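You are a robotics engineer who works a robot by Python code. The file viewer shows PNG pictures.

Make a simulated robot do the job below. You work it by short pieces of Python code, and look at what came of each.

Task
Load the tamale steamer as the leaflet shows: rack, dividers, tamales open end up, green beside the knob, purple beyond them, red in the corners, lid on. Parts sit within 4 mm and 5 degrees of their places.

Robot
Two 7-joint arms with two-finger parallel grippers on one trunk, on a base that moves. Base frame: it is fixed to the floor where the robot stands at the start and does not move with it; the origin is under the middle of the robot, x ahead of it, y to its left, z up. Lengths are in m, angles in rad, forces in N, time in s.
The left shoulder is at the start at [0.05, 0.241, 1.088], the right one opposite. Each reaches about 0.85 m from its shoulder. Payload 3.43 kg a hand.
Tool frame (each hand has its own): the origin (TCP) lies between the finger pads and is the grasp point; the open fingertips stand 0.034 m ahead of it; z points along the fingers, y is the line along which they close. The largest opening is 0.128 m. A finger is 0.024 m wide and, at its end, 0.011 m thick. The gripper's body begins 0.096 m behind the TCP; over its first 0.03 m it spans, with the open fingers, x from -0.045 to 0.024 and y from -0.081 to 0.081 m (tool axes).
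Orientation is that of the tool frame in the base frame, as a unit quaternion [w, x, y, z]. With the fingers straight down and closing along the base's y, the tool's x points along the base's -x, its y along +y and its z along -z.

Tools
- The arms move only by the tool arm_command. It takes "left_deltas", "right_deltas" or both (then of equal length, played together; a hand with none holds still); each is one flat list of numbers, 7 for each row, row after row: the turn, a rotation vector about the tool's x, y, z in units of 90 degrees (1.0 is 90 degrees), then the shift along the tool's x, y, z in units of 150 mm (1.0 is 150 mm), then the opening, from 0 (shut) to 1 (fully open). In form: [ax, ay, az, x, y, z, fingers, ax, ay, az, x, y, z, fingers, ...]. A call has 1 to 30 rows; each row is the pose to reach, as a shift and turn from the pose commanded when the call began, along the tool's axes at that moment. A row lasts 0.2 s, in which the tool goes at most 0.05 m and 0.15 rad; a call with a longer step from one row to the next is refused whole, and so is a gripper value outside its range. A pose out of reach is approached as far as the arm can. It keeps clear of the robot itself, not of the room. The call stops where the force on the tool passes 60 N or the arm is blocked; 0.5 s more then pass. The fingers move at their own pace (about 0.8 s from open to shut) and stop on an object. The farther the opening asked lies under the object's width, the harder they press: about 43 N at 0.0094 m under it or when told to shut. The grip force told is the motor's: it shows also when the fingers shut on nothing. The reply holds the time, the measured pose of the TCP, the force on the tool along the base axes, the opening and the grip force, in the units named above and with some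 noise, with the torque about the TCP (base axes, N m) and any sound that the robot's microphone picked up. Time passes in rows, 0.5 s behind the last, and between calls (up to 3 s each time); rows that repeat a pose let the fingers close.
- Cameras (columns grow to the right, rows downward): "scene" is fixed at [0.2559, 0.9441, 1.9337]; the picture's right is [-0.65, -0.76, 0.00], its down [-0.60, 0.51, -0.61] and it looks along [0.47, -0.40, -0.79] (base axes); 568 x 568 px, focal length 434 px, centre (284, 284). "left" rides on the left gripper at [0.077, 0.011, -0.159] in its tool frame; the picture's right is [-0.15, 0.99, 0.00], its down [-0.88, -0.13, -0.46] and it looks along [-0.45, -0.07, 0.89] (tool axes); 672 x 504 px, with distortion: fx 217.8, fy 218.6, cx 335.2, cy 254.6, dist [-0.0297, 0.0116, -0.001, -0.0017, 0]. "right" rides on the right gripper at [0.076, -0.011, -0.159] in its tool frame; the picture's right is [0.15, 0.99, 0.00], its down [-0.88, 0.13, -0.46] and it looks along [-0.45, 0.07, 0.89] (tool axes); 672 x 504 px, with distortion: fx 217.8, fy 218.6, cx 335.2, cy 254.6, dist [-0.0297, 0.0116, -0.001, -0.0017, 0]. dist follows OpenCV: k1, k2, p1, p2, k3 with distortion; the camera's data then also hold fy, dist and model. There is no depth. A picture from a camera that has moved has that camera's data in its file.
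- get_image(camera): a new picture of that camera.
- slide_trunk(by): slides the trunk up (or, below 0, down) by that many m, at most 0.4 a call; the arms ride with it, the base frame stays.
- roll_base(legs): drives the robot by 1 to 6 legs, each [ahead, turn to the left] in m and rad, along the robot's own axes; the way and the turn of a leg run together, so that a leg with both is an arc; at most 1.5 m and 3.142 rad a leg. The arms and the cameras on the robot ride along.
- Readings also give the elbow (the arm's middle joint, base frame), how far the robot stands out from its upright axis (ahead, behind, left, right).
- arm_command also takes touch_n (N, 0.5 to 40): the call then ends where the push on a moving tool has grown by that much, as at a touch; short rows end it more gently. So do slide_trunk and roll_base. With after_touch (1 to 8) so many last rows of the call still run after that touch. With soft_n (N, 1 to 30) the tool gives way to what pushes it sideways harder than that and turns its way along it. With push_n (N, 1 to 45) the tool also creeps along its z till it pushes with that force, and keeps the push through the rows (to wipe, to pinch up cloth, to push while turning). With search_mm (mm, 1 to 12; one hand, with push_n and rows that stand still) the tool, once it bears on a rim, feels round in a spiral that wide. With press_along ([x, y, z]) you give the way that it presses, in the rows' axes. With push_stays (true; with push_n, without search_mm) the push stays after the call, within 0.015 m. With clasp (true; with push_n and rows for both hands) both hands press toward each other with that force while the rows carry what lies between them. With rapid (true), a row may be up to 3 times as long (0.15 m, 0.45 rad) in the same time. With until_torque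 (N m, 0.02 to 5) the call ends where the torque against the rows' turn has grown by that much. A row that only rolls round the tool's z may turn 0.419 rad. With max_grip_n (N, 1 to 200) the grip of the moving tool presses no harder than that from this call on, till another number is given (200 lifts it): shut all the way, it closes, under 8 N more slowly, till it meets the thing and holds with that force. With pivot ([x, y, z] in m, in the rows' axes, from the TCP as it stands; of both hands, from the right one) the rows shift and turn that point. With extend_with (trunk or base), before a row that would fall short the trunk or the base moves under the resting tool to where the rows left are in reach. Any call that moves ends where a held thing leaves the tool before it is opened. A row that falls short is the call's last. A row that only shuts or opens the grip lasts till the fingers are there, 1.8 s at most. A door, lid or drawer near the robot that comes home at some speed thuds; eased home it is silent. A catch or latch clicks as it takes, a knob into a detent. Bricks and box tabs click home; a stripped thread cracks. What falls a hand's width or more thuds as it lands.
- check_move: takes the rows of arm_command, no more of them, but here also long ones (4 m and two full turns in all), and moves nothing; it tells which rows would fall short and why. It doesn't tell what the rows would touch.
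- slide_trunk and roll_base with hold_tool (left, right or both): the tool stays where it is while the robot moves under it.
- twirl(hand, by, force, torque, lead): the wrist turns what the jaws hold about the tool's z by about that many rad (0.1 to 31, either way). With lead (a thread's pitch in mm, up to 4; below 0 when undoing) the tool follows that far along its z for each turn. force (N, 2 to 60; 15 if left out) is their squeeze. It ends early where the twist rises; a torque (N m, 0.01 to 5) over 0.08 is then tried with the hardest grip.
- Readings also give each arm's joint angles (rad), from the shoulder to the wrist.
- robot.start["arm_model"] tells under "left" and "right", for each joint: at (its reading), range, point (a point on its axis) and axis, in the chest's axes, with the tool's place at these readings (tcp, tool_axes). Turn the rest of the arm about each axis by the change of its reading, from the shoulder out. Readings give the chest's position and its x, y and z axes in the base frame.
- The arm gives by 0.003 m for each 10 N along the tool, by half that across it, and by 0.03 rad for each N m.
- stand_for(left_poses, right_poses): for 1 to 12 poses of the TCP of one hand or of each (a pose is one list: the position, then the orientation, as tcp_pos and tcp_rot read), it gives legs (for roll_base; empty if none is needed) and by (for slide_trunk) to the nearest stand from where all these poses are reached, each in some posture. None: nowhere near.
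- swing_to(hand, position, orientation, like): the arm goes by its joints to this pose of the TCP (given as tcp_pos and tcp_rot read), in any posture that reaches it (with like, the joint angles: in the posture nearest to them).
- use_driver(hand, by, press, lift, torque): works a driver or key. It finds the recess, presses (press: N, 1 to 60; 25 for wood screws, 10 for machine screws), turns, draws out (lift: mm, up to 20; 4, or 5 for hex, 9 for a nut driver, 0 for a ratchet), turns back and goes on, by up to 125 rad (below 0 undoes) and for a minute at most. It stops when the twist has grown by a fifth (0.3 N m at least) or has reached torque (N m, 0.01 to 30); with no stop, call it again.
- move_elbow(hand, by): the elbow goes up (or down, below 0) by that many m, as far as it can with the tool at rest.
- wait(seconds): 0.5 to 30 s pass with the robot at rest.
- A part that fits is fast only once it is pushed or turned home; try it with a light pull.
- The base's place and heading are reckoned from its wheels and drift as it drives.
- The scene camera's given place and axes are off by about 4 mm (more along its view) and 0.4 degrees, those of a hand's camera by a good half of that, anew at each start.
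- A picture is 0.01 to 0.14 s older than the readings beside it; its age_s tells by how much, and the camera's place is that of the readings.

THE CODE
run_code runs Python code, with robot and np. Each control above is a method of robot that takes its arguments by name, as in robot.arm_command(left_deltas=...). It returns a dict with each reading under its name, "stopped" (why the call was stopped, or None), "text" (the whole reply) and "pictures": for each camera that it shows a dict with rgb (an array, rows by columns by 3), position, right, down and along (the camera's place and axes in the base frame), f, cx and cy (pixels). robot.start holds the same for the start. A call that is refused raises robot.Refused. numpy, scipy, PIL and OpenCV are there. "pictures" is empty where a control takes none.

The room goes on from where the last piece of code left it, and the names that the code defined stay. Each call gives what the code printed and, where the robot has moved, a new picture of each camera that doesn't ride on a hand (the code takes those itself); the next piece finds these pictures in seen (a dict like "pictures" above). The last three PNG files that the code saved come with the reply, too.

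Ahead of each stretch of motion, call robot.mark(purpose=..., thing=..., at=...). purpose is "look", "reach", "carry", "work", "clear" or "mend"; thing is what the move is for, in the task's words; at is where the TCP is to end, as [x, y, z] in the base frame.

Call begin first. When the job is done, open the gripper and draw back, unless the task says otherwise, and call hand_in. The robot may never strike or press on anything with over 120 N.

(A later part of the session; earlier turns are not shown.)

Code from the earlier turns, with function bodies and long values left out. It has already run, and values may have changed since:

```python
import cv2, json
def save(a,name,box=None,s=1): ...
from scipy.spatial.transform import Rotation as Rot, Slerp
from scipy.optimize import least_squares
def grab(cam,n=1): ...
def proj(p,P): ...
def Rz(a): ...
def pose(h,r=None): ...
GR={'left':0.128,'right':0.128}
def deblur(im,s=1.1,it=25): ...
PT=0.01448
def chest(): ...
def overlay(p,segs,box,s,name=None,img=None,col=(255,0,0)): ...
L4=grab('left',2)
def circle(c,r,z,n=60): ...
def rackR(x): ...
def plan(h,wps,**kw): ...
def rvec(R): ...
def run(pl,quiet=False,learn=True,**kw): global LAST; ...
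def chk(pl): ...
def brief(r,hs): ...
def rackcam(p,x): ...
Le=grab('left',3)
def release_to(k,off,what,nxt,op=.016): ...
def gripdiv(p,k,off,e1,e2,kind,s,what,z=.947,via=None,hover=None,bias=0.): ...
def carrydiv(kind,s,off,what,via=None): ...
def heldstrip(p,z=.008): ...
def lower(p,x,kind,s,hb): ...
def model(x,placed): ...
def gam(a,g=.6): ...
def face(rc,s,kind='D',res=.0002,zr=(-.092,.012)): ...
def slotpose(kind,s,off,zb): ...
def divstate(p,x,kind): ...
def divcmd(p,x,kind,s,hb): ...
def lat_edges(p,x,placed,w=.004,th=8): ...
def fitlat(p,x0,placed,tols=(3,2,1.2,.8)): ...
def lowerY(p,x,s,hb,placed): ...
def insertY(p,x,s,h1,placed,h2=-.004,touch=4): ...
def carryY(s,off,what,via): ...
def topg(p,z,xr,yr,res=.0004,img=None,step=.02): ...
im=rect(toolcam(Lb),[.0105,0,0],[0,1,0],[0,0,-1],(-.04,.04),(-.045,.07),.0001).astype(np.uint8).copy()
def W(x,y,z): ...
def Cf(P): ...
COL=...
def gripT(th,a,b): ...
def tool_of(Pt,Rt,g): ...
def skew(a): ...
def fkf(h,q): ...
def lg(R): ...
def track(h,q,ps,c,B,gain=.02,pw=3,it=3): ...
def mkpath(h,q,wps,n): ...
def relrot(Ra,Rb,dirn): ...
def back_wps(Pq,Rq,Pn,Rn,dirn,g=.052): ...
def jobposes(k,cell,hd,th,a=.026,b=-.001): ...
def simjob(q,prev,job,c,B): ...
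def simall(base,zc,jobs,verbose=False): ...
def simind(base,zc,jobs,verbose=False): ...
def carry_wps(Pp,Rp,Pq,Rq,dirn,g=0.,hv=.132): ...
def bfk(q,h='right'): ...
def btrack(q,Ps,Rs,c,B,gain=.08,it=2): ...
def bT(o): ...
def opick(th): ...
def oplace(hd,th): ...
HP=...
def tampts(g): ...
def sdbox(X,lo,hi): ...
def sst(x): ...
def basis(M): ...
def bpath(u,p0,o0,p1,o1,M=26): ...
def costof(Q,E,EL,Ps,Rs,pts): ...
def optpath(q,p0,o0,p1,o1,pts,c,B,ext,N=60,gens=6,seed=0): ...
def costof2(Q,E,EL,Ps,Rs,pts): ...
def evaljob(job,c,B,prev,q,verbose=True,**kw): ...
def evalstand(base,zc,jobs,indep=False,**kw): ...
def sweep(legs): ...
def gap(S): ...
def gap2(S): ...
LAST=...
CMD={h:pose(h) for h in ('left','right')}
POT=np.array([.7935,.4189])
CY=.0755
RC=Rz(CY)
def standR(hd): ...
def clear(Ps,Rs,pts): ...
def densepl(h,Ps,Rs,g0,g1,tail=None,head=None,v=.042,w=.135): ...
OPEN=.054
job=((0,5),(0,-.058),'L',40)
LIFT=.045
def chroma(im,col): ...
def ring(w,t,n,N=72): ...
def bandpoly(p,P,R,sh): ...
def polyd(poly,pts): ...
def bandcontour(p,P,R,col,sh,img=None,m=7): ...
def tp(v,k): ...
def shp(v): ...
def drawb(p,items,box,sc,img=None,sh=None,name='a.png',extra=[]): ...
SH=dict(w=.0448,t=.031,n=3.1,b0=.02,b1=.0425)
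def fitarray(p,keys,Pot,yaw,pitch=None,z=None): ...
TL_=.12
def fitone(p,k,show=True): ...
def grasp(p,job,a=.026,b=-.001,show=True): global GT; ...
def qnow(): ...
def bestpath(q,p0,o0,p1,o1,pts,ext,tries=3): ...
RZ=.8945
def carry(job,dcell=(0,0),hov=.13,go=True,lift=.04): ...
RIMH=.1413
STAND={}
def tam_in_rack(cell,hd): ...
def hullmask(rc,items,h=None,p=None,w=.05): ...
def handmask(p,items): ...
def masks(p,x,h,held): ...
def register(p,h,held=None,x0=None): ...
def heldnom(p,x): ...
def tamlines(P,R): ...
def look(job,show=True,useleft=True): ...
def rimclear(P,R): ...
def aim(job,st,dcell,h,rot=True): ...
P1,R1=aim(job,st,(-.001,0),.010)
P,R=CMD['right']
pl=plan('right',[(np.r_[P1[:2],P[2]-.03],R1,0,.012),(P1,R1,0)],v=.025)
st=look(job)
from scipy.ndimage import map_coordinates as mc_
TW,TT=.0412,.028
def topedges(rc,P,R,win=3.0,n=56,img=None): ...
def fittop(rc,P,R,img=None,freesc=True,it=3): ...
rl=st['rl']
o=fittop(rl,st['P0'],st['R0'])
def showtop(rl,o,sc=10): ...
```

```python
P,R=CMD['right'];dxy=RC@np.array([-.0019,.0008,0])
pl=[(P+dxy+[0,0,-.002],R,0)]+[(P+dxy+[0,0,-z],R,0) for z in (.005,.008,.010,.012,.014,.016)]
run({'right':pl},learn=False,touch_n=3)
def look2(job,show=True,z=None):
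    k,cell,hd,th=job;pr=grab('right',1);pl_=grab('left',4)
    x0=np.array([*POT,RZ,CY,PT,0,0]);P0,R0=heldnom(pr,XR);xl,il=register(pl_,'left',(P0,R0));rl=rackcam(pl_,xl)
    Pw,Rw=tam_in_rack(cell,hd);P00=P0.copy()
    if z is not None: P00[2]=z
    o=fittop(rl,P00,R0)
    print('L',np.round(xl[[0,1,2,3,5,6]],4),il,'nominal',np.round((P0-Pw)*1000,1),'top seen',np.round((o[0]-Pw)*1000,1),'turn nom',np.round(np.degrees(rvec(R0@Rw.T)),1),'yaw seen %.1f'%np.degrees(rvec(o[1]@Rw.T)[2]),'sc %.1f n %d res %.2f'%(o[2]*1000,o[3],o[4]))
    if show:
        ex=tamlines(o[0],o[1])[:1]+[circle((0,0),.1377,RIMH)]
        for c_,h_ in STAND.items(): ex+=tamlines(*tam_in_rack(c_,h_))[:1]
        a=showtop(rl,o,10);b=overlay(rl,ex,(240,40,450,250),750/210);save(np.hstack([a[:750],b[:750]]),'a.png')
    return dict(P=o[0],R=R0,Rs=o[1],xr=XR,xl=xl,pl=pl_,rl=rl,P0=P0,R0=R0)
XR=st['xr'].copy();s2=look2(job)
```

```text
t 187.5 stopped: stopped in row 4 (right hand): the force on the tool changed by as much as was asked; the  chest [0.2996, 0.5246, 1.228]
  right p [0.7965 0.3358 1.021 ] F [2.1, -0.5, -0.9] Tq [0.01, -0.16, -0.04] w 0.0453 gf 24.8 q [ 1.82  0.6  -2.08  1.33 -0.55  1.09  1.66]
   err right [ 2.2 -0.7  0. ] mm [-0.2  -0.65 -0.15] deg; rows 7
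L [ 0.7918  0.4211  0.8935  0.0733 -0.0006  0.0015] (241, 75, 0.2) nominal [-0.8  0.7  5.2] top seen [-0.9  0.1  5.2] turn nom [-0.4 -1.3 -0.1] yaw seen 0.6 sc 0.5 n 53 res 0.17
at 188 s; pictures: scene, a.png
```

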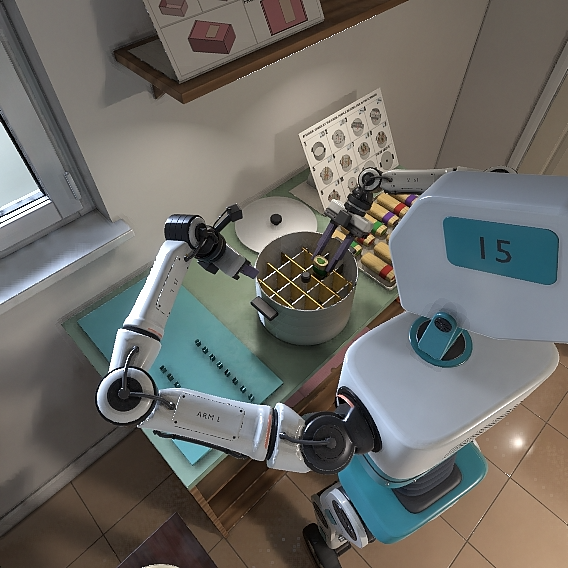

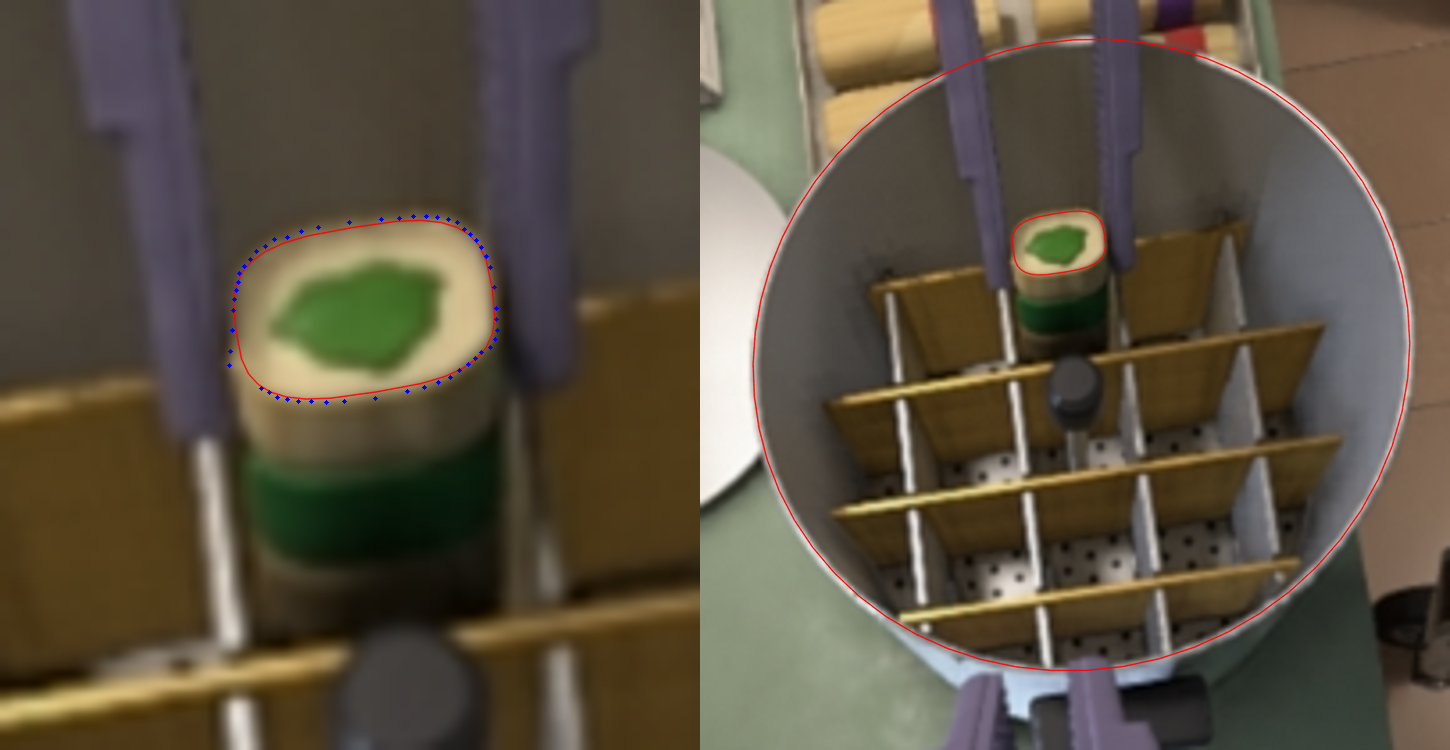

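```python
print(LAST['text']);LAST=robot.wait(seconds=0.6);brief(LAST,['right'])
p=grab('right',4);save(p['rgb'],'r.png',(200,150,480,330),4)
sc=grab('scene',4);save(sc['rgb'],'s.png',(250,170,400,320),6)
```

```text
time_s: 187.5
left_tcp_pos: [0.8025, 0.6033, 1.1698]
left_tcp_rot: [0.182, 0.708, -0.654, 0.195]
left_force: [0.3, 0.1, -0.9]
left_torque: [-0.03, 0.0, 0.02]
left_grip_width: 0.0163
left_grasp_force: 0.1
left_joint angles: [1.957, 0.929, -1.625, 1.709, -1.037, 1.319, -0.524]
left_elbow: [0.612, 0.9561, 1.3023]
right_tcp_pos: [0.7965, 0.3358, 1.021]
right_tcp_rot: [-0.237, 0.69, -0.639, -0.243]
right_force: [2.1, -0.5, -0.9]
right_torque: [0.01, -0.16, -0.04]
right_grip_width: 0.0453
right_grasp_force: 24.8
right_joint angles: [1.822, 0.604, -2.08, 1.328, -0.545, 1.086, 1.663]
right_elbow: [0.5366, 0.0754, 1.2846]
right joints allow a turn about the tool's z of: [1.571, -4.887]
trunk travel left (down, up): [-0.399, 0.002]
robot x, y, heading: [0.2945, 0.5237, -0.171]
stands out: [0.61, 0.28, 0.541, 0.476]
chest position: [0.2996, 0.5246, 1.228]
chest axes: [[0.9857, -0.1686, -0.0003], [0.1686, 0.9857, -0.0001], [0.0003, 0.0, 1.0]]
stopped in row 4 (right hand): the force on the tool changed by as much as was asked; the commanded pose now lies on the row's line, as far along as the tool got
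t 188.1 stopped:  chest [0.2996, 0.5246, 1.228]
  right p [0.7968 0.3357 1.021 ] F [2.1, 0.4, -0.9] Tq [0.02, -0.25, -0.03] w 0.0453 gf 25.2 q [ 1.82  0.6  -2.08  1.33 -0.55  1.09  1.67]
at 188 s; pictures: scene, r.png, s.png
```

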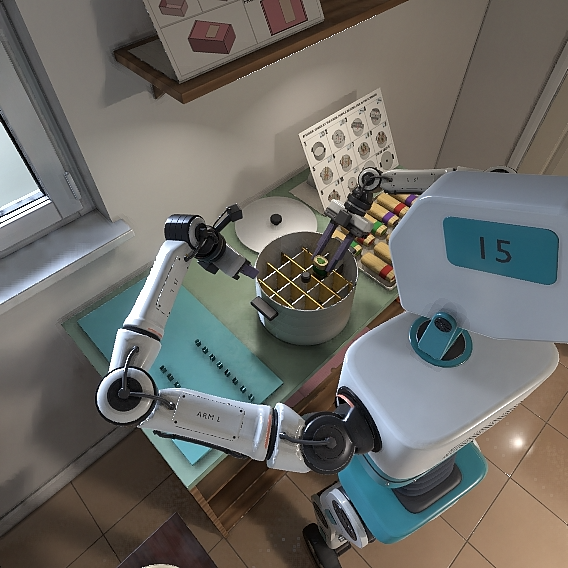

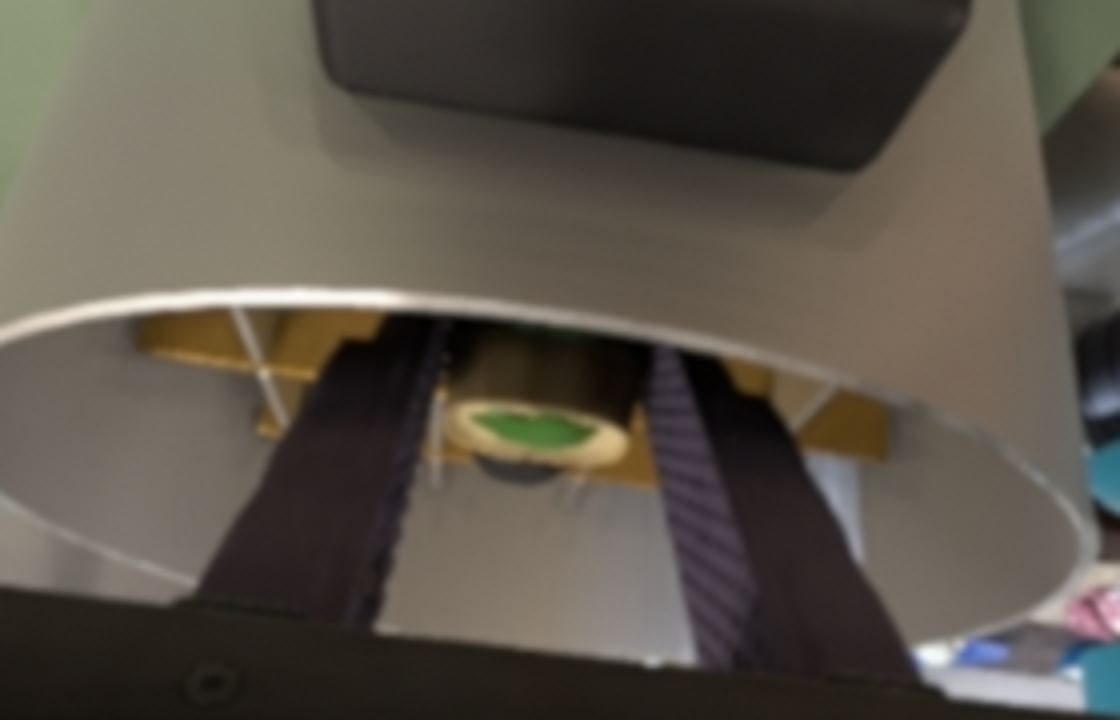

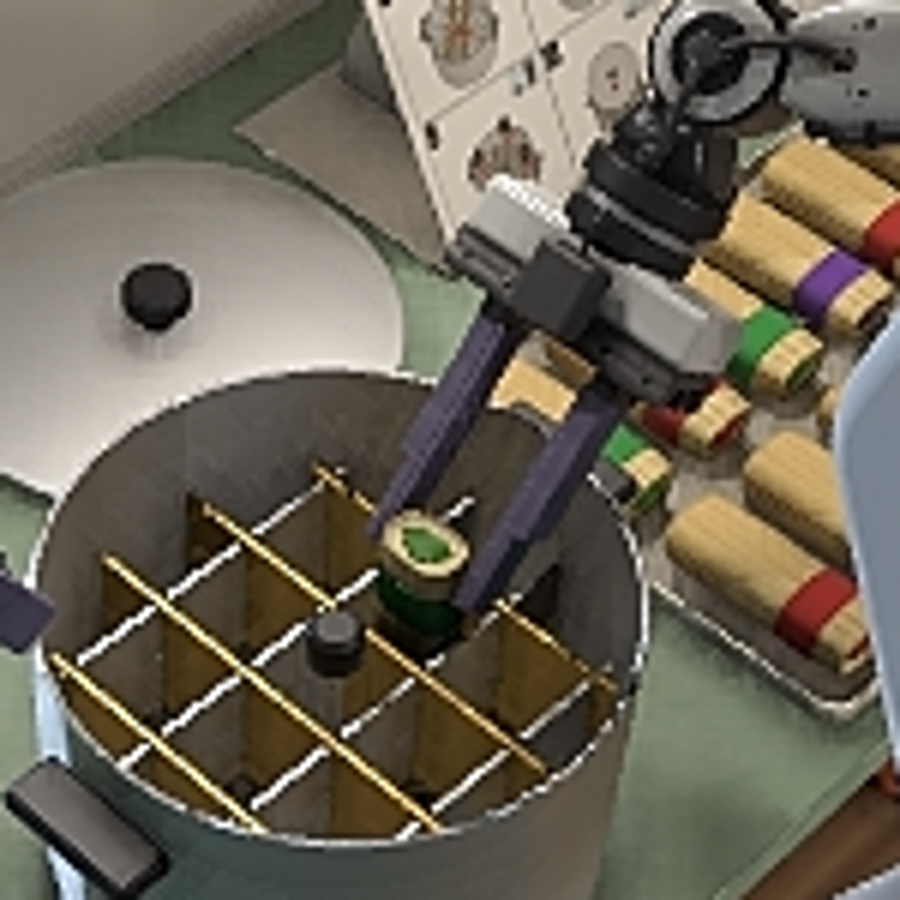

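```python
p=grab('left',10);im=deblur(p['rgb'],it=12)
g=np.clip((np.clip(im,0,255)/255.)**.55*255,0,255)
save(g,'a.png',(280,80,420,230),9)
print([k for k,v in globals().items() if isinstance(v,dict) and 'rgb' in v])
import os;print(os.getcwd(),os.listdir('.'))
```

```text
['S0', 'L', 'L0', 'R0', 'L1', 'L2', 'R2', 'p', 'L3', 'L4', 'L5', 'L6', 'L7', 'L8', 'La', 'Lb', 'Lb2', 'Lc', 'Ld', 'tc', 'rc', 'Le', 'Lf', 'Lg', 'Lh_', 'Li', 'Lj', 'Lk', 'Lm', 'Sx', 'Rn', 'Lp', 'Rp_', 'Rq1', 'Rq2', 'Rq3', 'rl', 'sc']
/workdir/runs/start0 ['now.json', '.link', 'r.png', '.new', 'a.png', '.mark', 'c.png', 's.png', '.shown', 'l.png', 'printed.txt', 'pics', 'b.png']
at 188 s; pictures: a.png
```

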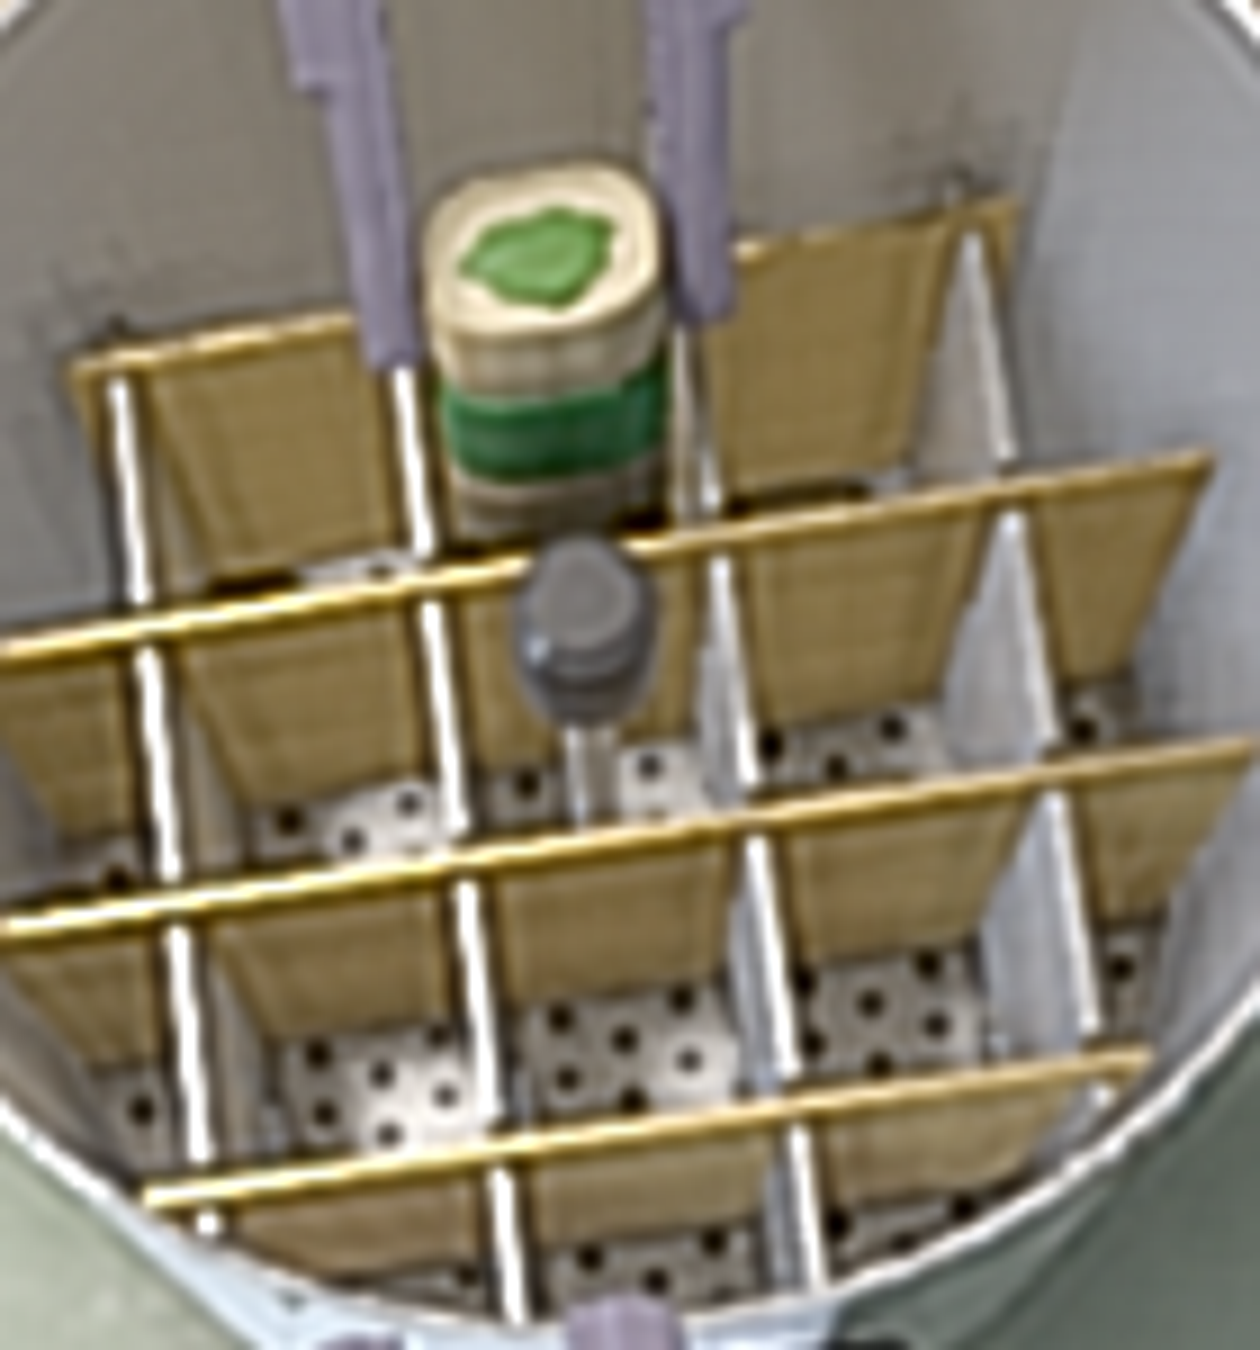

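```python
ims=[]
for n_ in ['L3','L4','L5','L6','L7','L8','La','Lb','Lb2','Lc','Ld','Le']:
    im=np.uint8(np.clip(globals()[n_]['rgb'],0,255))[0:330,170:500].copy();cv2.putText(im,n_,(5,25),0,.8,(255,0,0),2);ims.append(im)
save(np.vstack([np.hstack(ims[i:i+4]) for i in (0,4,8)]),'a.png')
```

```text
at 188 s; pictures: a.png
```

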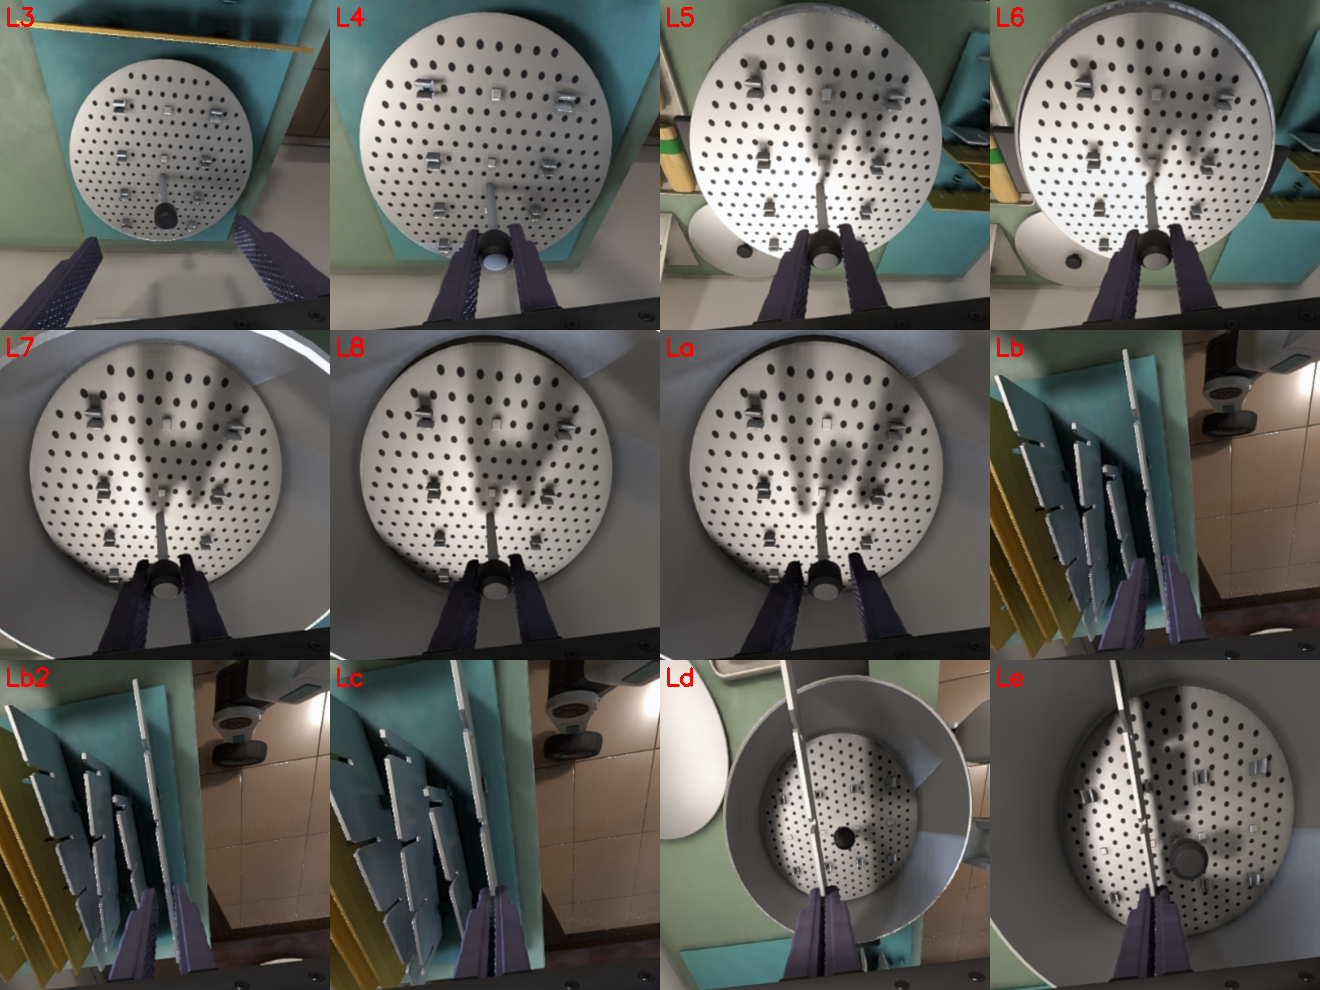

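```python
a=deblur(L4['rgb'],it=8);b=deblur(Le['rgb'],it=8)
def crop(im,box,s): 
    im=np.uint8(np.clip(im,0,255))[box[1]:box[3],box[0]:box[2]];return cv2.resize(im,None,fx=s,fy=s,interpolation=cv2.INTER_CUBIC)
save(np.vstack([np.hstack([crop(a,(240,65,300,110),10),crop(a,(380,80,440,125),10)]),np.hstack([crop(a,(245,140,305,185),10),crop(b,(410,85,470,130),10)])]),'a.png')
print(L4['position'],L4['along'],Le['position'],Le['along']);print(SH)
```

```text
[0.9017 0.7782 1.1283] [ 0.7181  0.1397 -0.6817] [0.8104 0.3767 1.1619] [ 0.0404  0.4533 -0.8905]
{'w': 0.0448, 't': 0.031, 'n': 3.1, 'b0': 0.02, 'b1': 0.0425}
at 188 s; pictures: a.png
```

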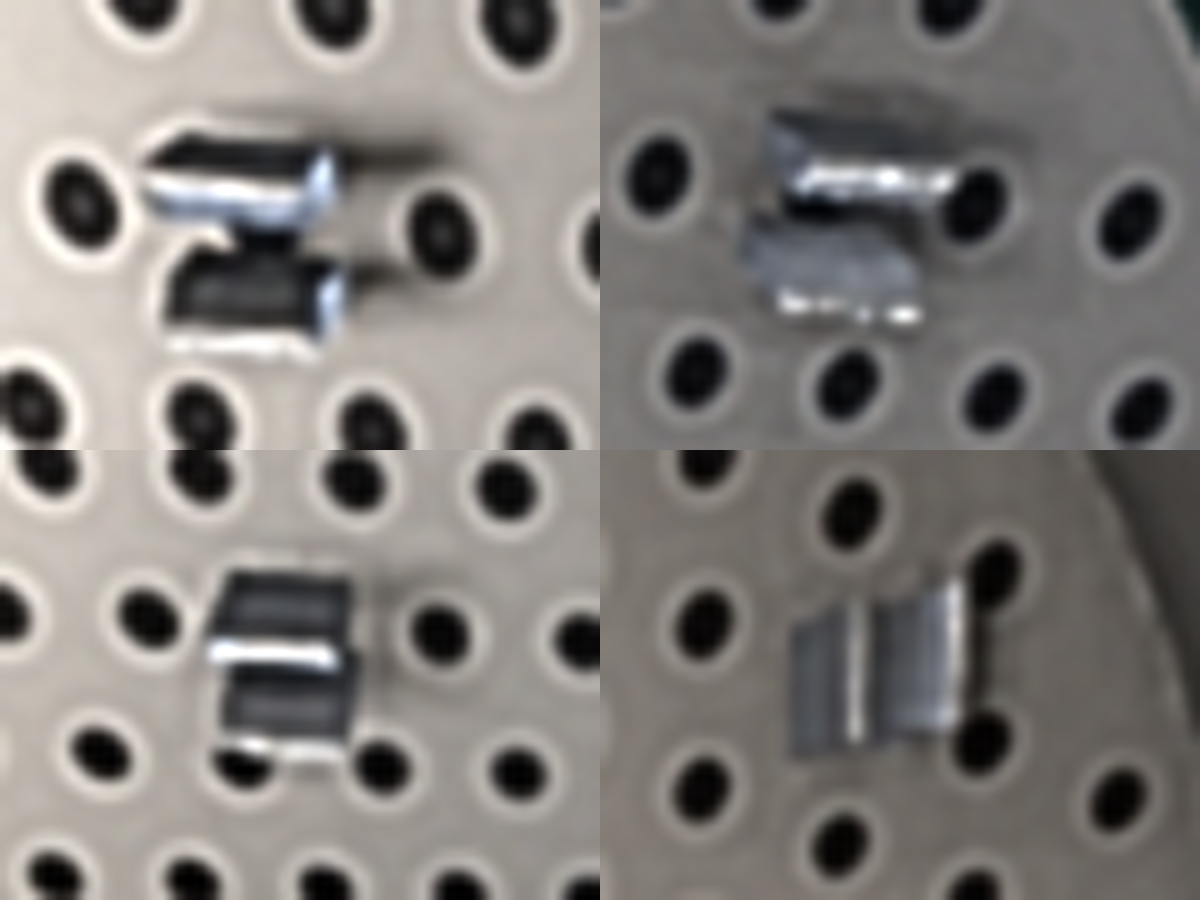

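```python
P,R=CMD['right'];dxy=RC@np.array([.0011,0,0])
pl=[(P+dxy+[0,0,-.001],R,0)]+[(P+dxy+[0,0,-z],R,0) for z in (.003,.005,.007,.009,.011)]
run({'right':pl},learn=False,touch_n=4);s2=look2(job)
```

```text
t 189.7 stopped: stopped in row 6 (right hand): the force on the tool changed by as much as was asked; the  chest [0.2993, 0.5247, 1.2279]
  right p [0.798  0.3372 1.0152] F [1.5, -0.1, 0.1] Tq [0.03, -0.11, -0.03] w 0.0453 gf 25.5 q [ 1.81  0.59 -2.08  1.31 -0.54  1.09  1.66]
   err right [2.6 0.6 0. ] mm [ 0.01 -0.2  -0.16] deg; rows 6
L [ 0.7917  0.4211  0.8936  0.0733 -0.0006  0.0015] (242, 76, 0.2) nominal [-0.8  1.6 -0.3] top seen [ 0.6  0.9 -0.3] turn nom [-0.3 -0.7 -0. ] yaw seen 2.4 sc 0.6 n 54 res 0.16
at 190 s; pictures: scene, a.png
```

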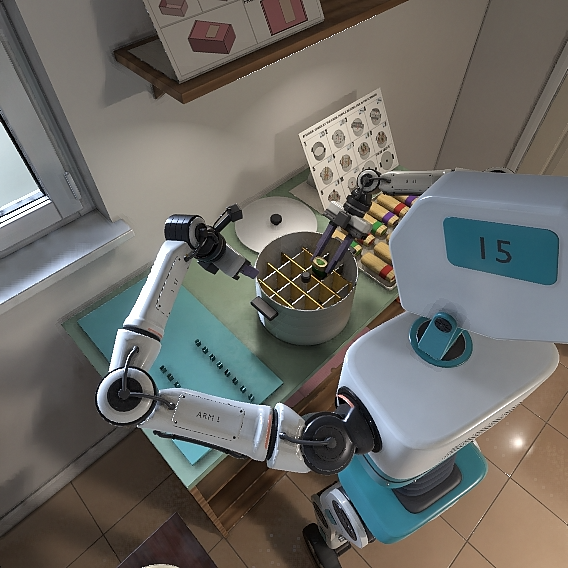

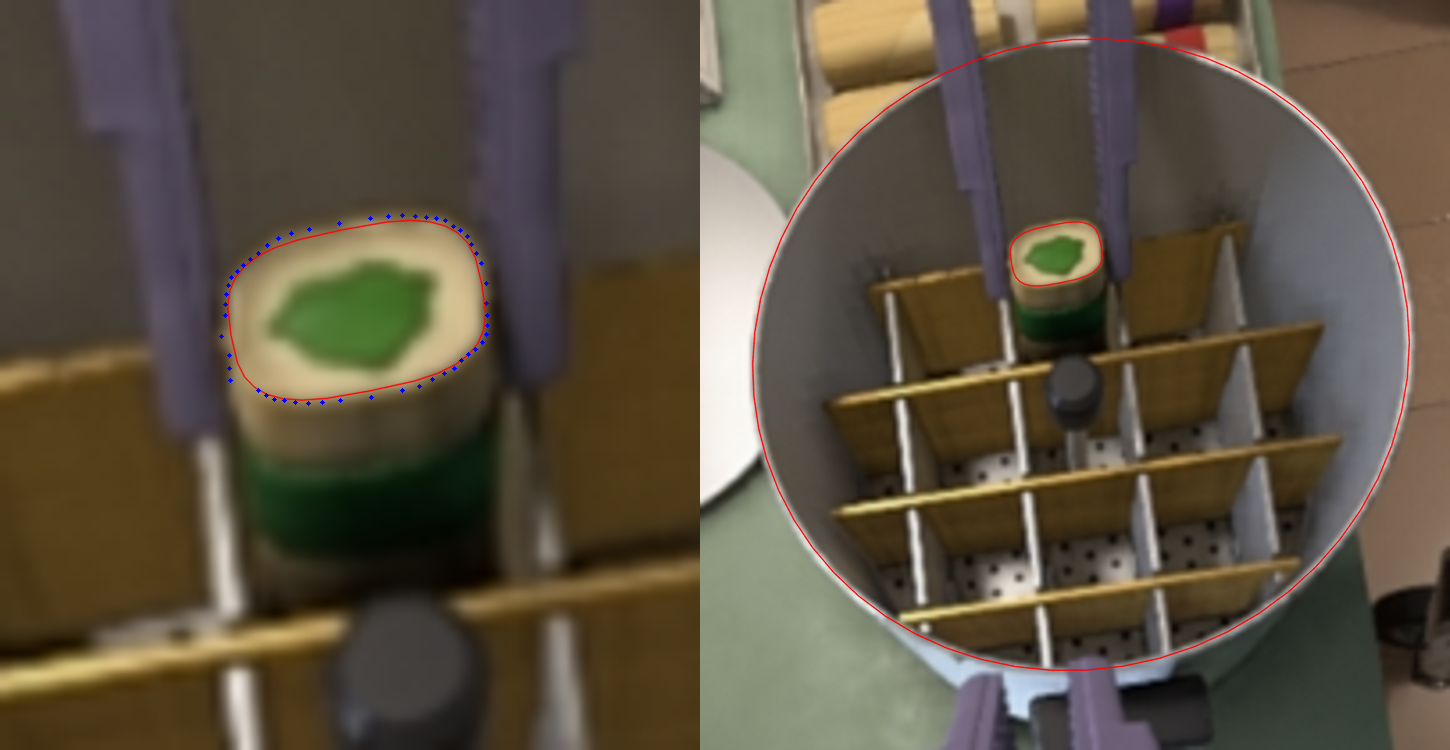

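```python
def planret(job,nxt,a=.026,b=-.001,rise=.062,gopen=.053):
    k,cell,hd,th=job;P,R=CMD['right'];Pp,Rp=jobposes(*nxt,a=a,b=b)[:2];Pp=Pp+POFF
    c,B=chest();q=btrack(qnow(),np.linspace(P,P+[0,0,rise],3)[None],np.tile(R,(1,3,1,1)),c,B)[0][0,-1]
    for r in bestpath(q,P+[0,0,rise],oplace(hd,th),Pp+[0,0,LIFT],opick(nxt[3]),HP,np.array([0,0,-LIFT])):
        print('path cost %.2f margin %.2f clear %.3f'%(r[0],r[3],r[4]),np.round(r[2][-5],1))
        g0=GR['right'];GR['right']=gopen
        Ps,Rs=r[6],r[7].copy();Rs[0]=R
        pl=densepl('right',Ps,Rs,gopen,OPEN);GR['right']=g0
        if chk({'right':pl+[(Pp,Rp,OPEN)]}): return pl
POFF=np.zeros(3)
nxt=((1,2),(-.058,0),'F',36)
pl=planret(job,nxt);print(len(pl));print(np.round([np.r_[x[0],x[2]] for x in pl],3))
```

```text
path cost 0.75 margin 0.56 clear 0.016 [ 1.4  1.3 -1.8  1.6 -2.   0.3  0.4]
20
[[0.795 0.337 1.037 0.053]
 [0.795 0.336 1.077 0.053]
 [0.795 0.321 1.091 0.053]
 [0.796 0.302 1.097 0.053]
 [0.797 0.28  1.099 0.053]
 [0.799 0.26  1.098 0.053]
 [0.802 0.24  1.094 0.053]
 [0.806 0.222 1.086 0.053]
 [0.81  0.206 1.076 0.053]
 [0.815 0.189 1.064 0.053]
 [0.819 0.173 1.051 0.054]
 [0.824 0.156 1.037 0.054]
 [0.828 0.139 1.022 0.054]
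 [0.831 0.12  1.007 0.054]
 [0.832 0.1   0.993 0.054]
 [0.833 0.078 0.979 0.054]
 [0.833 0.057 0.966 0.054]
 [0.832 0.036 0.955 0.054]
 [0.831 0.025 0.949 0.054]
 [0.831 0.022 0.948 0.054]]
at 190 s; pictures: scene
```

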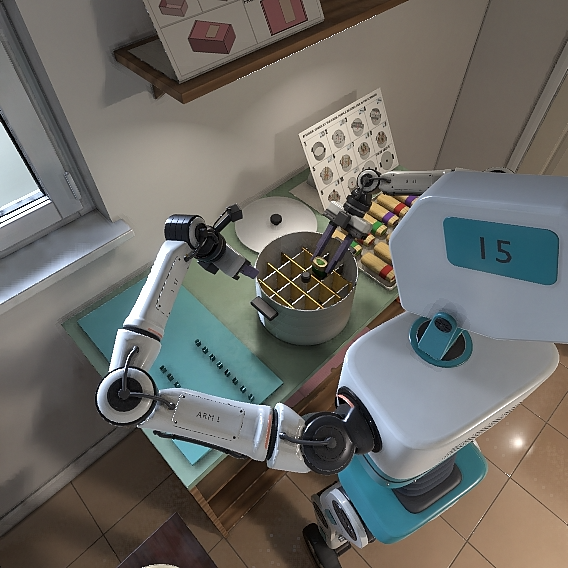

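```python
print(np.round(HP,3).tolist())
HP2=np.array([a+(b-a)*t for i,a in enumerate(HP) for b in HP[:i] if np.linalg.norm(a-b)<.085 and min(a[2],b[2])>-.3 and (max(a[2],b[2])<-.09 or (min(a[2],b[2])>-.1 and a[1]*b[1]>0)) for t in (.33,.67)]+list(HP));print(len(HP2))
def planret(job,nxt,a=.026,b=-.001,rise=.062,gopen=.053,lift=None,side=np.zeros(3)):
    lift=lift or LIFT
    k,cell,hd,th=job;P,R=CMD['right'];Pp,Rp=jobposes(*nxt,a=a,b=b)[:2];Pp=Pp+POFF
    c,B=chest();q=btrack(qnow(),np.linspace(P,P+[0,0,rise],3)[None],np.tile(R,(1,3,1,1)),c,B)[0][0,-1]
    head=[(P,R,gopen)]+[(P+side+[0,0,z],R,gopen) for z in (.006,.018,.036)]
    for r in bestpath(q,P+[0,0,rise],oplace(hd,th),Pp+[0,0,lift],opick(nxt[3]),HP,np.array([0,0,-lift])):
        g0,c0=GR['right'],CMD['right'];GR['right']=gopen;CMD['right']=head[-1][:2]
        Ps,Rs=r[6],r[7].copy();Rs[0]=R
        pl=densepl('right',Ps,Rs,gopen,OPEN);GR['right']=g0;CMD['right']=c0
        cl=clear(np.array([x[0] for x in pl[1:]]),np.array([x[1] for x in pl[1:]]),HP2).min()
        print('path cost %.2f margin %.2f clear %.3f dense %.3f rows %d'%(r[0],r[3],r[4],cl,len(pl)),np.round(r[2][-5],1))
        if cl>.008 and chk({'right':head+pl+[(Pp,Rp,OPEN)]}): return head+pl
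def goret(job,nxt,pl):
    STAND[job[1]]=job[2]
    robot.mark(purpose='clear',thing=COL[job[0]]+' tamale',at=[float(x) for x in pl[3][0]])
    if len(pl)>30:
        run({'right':pl[:1]},learn=False,quiet=True);pl=pl[1:]
    else:
        run({'right':pl[:1]},learn=False,quiet=True);pl=pl[1:]
    print('opened to',LAST['right_grip_width'],LAST['right_force'])
    robot.mark(purpose='reach',thing=COL[nxt[0]]+' tamale',at=[float(x) for x in pl[-1][0]-[0,0,LIFT]])
    run({'right':pl})
def survey(show=True):
    p=grab('left',5);xl,il=register(p,'left',None);rl=rackcam(p,xl);ex=[circle((0,0),.1377,RIMH)];out={}
    print('L',np.round(xl[[0,1,2,3,5,6]],4),il)
    for c_,h_ in STAND.items():
        Pw,Rw=tam_in_rack(c_,h_);o=fittop(rl,Pw,Rw);out[c_]=o;ex+=tamlines(o[0],o[1])[:1]
        print(c_,'off',np.round((o[0]-Pw)[:2]*1000,1),'yaw %.1f'%np.degrees(rvec(o[1]@Rw.T)[2]),'sc %.1f n %d res %.2f'%(o[2]*1000,o[3],o[4]))
    if show: save(overlay(rl,ex,(240,40,450,250),4.5),'l.png')
    return out
pl=planret(job,nxt)
if pl: goret(job,nxt,pl);job=nxt;sv=survey();pr=grab('right',6);fitone(pr,job[0])
```

```text
[[-0.012, -0.042, 0.034], [-0.012, -0.042, -0.01], [-0.012, -0.042, -0.055], [-0.012, 0.042, 0.034], [-0.012, 0.042, -0.01], [-0.012, 0.042, -0.055], [0.012, -0.042, 0.034], [0.012, -0.042, -0.01], [0.012, -0.042, -0.055], [0.012, 0.042, 0.034], [0.012, 0.042, -0.01], [0.012, 0.042, -0.055], [-0.045, -0.081, -0.096], [-0.045, -0.081, -0.135], [-0.045, 0.0, -0.096], [-0.045, 0.0, -0.135], [-0.045, 0.081, -0.096], [-0.045, 0.081, -0.135], [0.024, -0.081, -0.096], [0.024, -0.081, -0.135], [0.024, 0.0, -0.096], [0.024, 0.0, -0.135], [0.024, 0.081, -0.096], [0.024, 0.081, -0.135], [0.105, -0.04, -0.14], [0.105, -0.04, -0.18], [0.105, 0.02, -0.14], [0.105, 0.02, -0.18], [0.05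, 0.0, -0.22], [-0.05, 0.0, -0.22], [0.0, 0.05, -0.22], [0.0, -0.05, -0.22]]
170
path cost 0.75 margin 0.56 clear 0.016 dense 0.016 rows 19 [ 1.4  1.3 -1.8  1.6 -2.   0.3  0.4]
opened to 0.0529 [0.0, 1.1, 0.3]
t 195.6 stopped:  chest [0.2993, 0.5243, 1.2261]
  right p [0.8317 0.022  0.9502] F [-0.3, -1.3, 0.4] Tq [0.01, 0.0, -0.01] w 0.0529 gf 0.1 q [ 1.61  1.25 -2.07  1.62 -2.14  0.2   0.63]
   err right [ 1.2 -0.3  2.2] mm [-0.03 -0.21  0.03] deg; rows 22
L [ 0.7916  0.421   0.8932  0.0727 -0.0001  0.0023] (280, 86, 0.2)
(0, -0.058) off [-0.4  0.1] yaw 0.2 sc 0.5 n 53 res 0.21
tamale (1, 2) off [-1.5 -1.3  0. ] yaw -0.0024 res 0.15 110
at 196 s; pictures: scene, l.png, r.png
```

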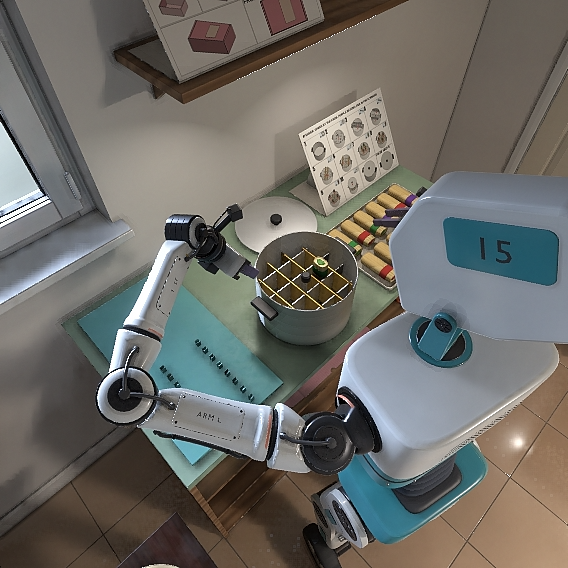

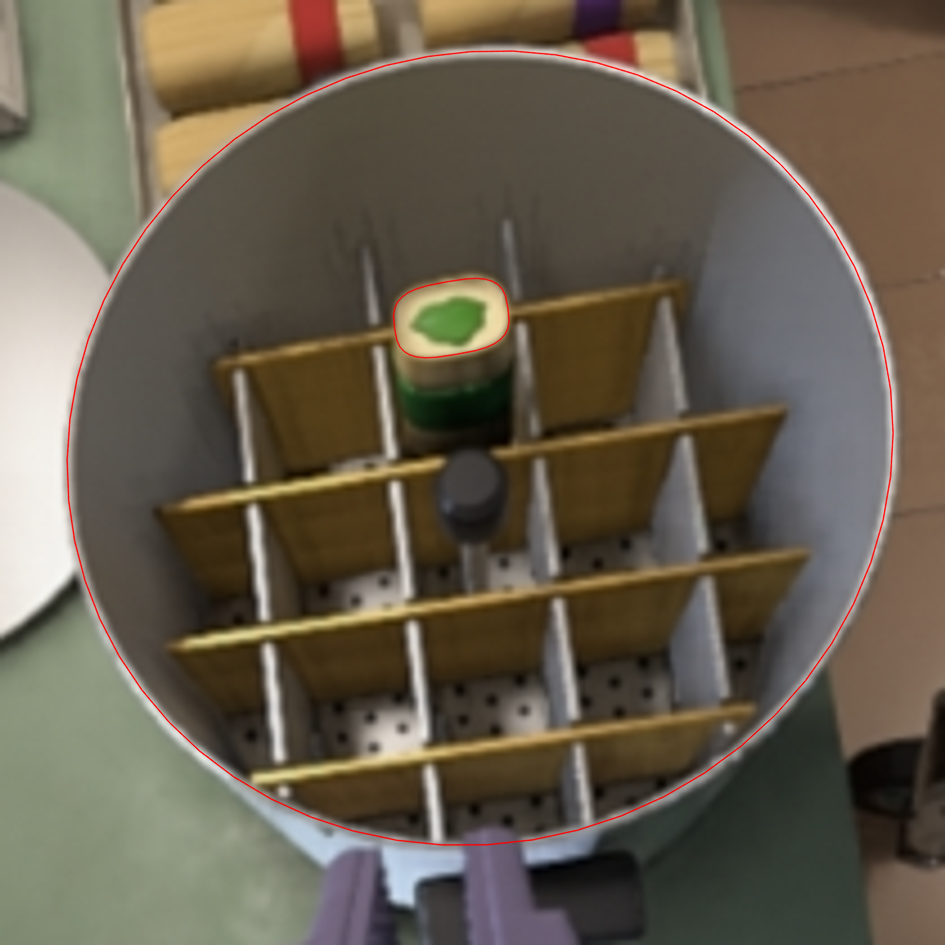

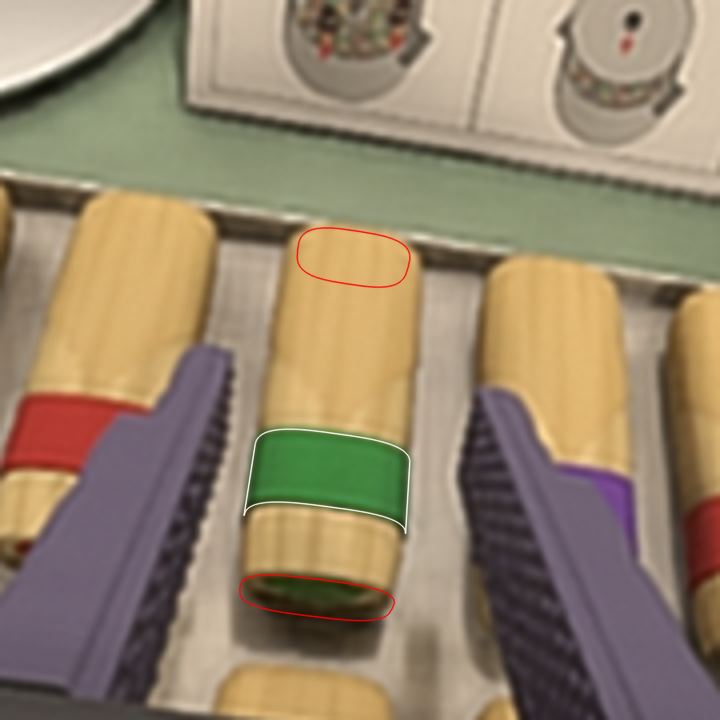

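```python
ROFF={'L':RC@np.array([-.0023,-.005,0]),'F':RC@np.array([-.002,-.003,0])}
def cycle1(job,pr,dcell=(0,0),a=.026,b=-.001,hov=.13):
    grasp(pr,job,a=a,b=b,show=False);w=LAST['right_grip_width']
    assert not LAST['stopped'] and .042<w<.048,w
    assert carry(job,dcell,hov=hov)
    assert not LAST['stopped']
    return look(job)
st=cycle1(job,pr,(0,.001))
```

```text
tamale (1, 2) off [-1.5 -1.3  0. ] yaw -0.0024 res 0.15 110
t 198.0 stopped:  chest [0.2994, 0.5244, 1.2261]
  right p [0.8286 0.0208 0.9007] F [-0.2, 0.1, -0.3] Tq [-0.02, -0.01, 0.02] w 0.0453 gf 25.4 q [ 1.35  1.21 -1.89  1.53 -2.35  0.14  0.77]
   err right [-0.6 -1.6 -0.5] mm [ 0.2   0.05 -0.06] deg; rows 6
path cost 1.10 margin 0.25 clear 0.015 [ 2.1  0.5 -1.6  2.2 -1.7  1.4 -1.7]
rows 27 right hand would fall short: row 26, 27 (row 26: joint 6, 7 at its end (1 is at the shoulder); short by 0.002 m and 1.571 rad; another posture of the arm reaches the last pose; with extend_with the robot looks for a place from which the rows are in reach)
path cost 1.10 margin 0.25 clear 0.015 [ 2.1  0.5 -1.6  2.2 -1.7  1.4 -1.7]
rows 27 right hand would fall short: row 26, 27 (row 26: joint 6, 7 at its end (1 is at the shoulder); short by 0.002 m and 1.588 rad; another posture of the arm reaches the last pose; with extend_with the robot looks for a place from which the rows are in reach)
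path cost 1.10 margin 0.25 clear 0.015 [ 2.1  0.5 -1.6  2.2 -1.7  1.4 -1.7]
rows 27 right hand would fall short: row 26, 27 (row 26: joint 6, 7 at its end (1 is at the shoulder); short by 0.001 m and 1.588 rad; another posture of the arm reaches the last pose; with extend_with the robot looks for a place from which the rows are in reach)
Traceback (most recent call last):
  File "code102", line 8, in <module>
    st=cycle1(job,pr,(0,.001))
  File "code102", line 5, in cycle1
    assert carry(job,dcell,hov=hov)
           ~~~~~^^^^^^^^^^^^^^^^^^^
AssertionError
at 198 s; pictures: scene
```

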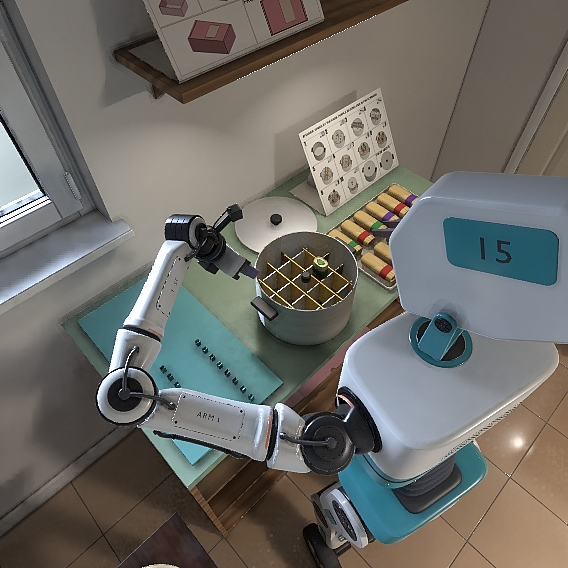

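```python
def rows(h,ps,ref=None):
    P0,R0_=ref or pose(h);o=[];pv=np.zeros(3)
    for P,R,g in ps:
        v=Rot.from_matrix(R0_.T@R).as_rotvec();n=np.linalg.norm(v)
        if n>1e-6:
            v2=v*(1-2*np.pi/n)
            if np.linalg.norm(v2-pv)<np.linalg.norm(v-pv): v=v2
        pv=v
        o+=list(v/(np.pi/2))+list(R0_.T@(P-P0)/.15)+[float(np.clip(g/.128,0,1))]
    return [float(x) for x in o]
print(carry(job,(0,.001),go=False))
```

```text
path cost 1.10 margin 0.25 clear 0.015 [ 2.1  0.5 -1.6  2.2 -1.7  1.4 -1.7]
True
at 198 s; pictures: scene
```

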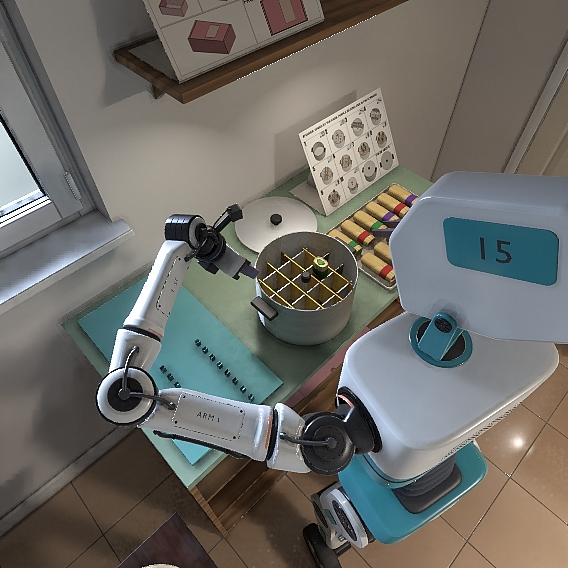

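```python
assert carry(job,(0,.001));st=look(job)
```

```text
path cost 1.10 margin 0.25 clear 0.015 [ 2.1  0.5 -1.6  2.2 -1.7  1.4 -1.7]
t 203.6 stopped:  chest [0.3002, 0.5247, 1.2274]
  right p [0.715  0.4107 1.1449] F [0.8, -0.3, -0.8] Tq [0.0, 0.02, -0.01] w 0.0452 gf 25.9 q [ 2.38  0.44 -1.95  2.19 -1.62  1.09 -1.62]
   err right [ 0.1 -0.2 -1.1] mm [ 0.07 -0.03  0.28] deg; rows 26
reg R [ 0.78695  0.41856  0.89664  0.07094  0.00303 -0.00127] (180, 86, 0.25) L [0.79169 0.42106 0.89328 0.07265 0.00016 0.00181] (246, 68, 0.21)
tamale top vs place: nominal [  3.   -1.2 128.4] seen [  1.8  -1.4 128.5] mm  turn [-0.1  0.2  0.7] views 2 res 0.2
at 204 s; pictures: scene, a.png
```

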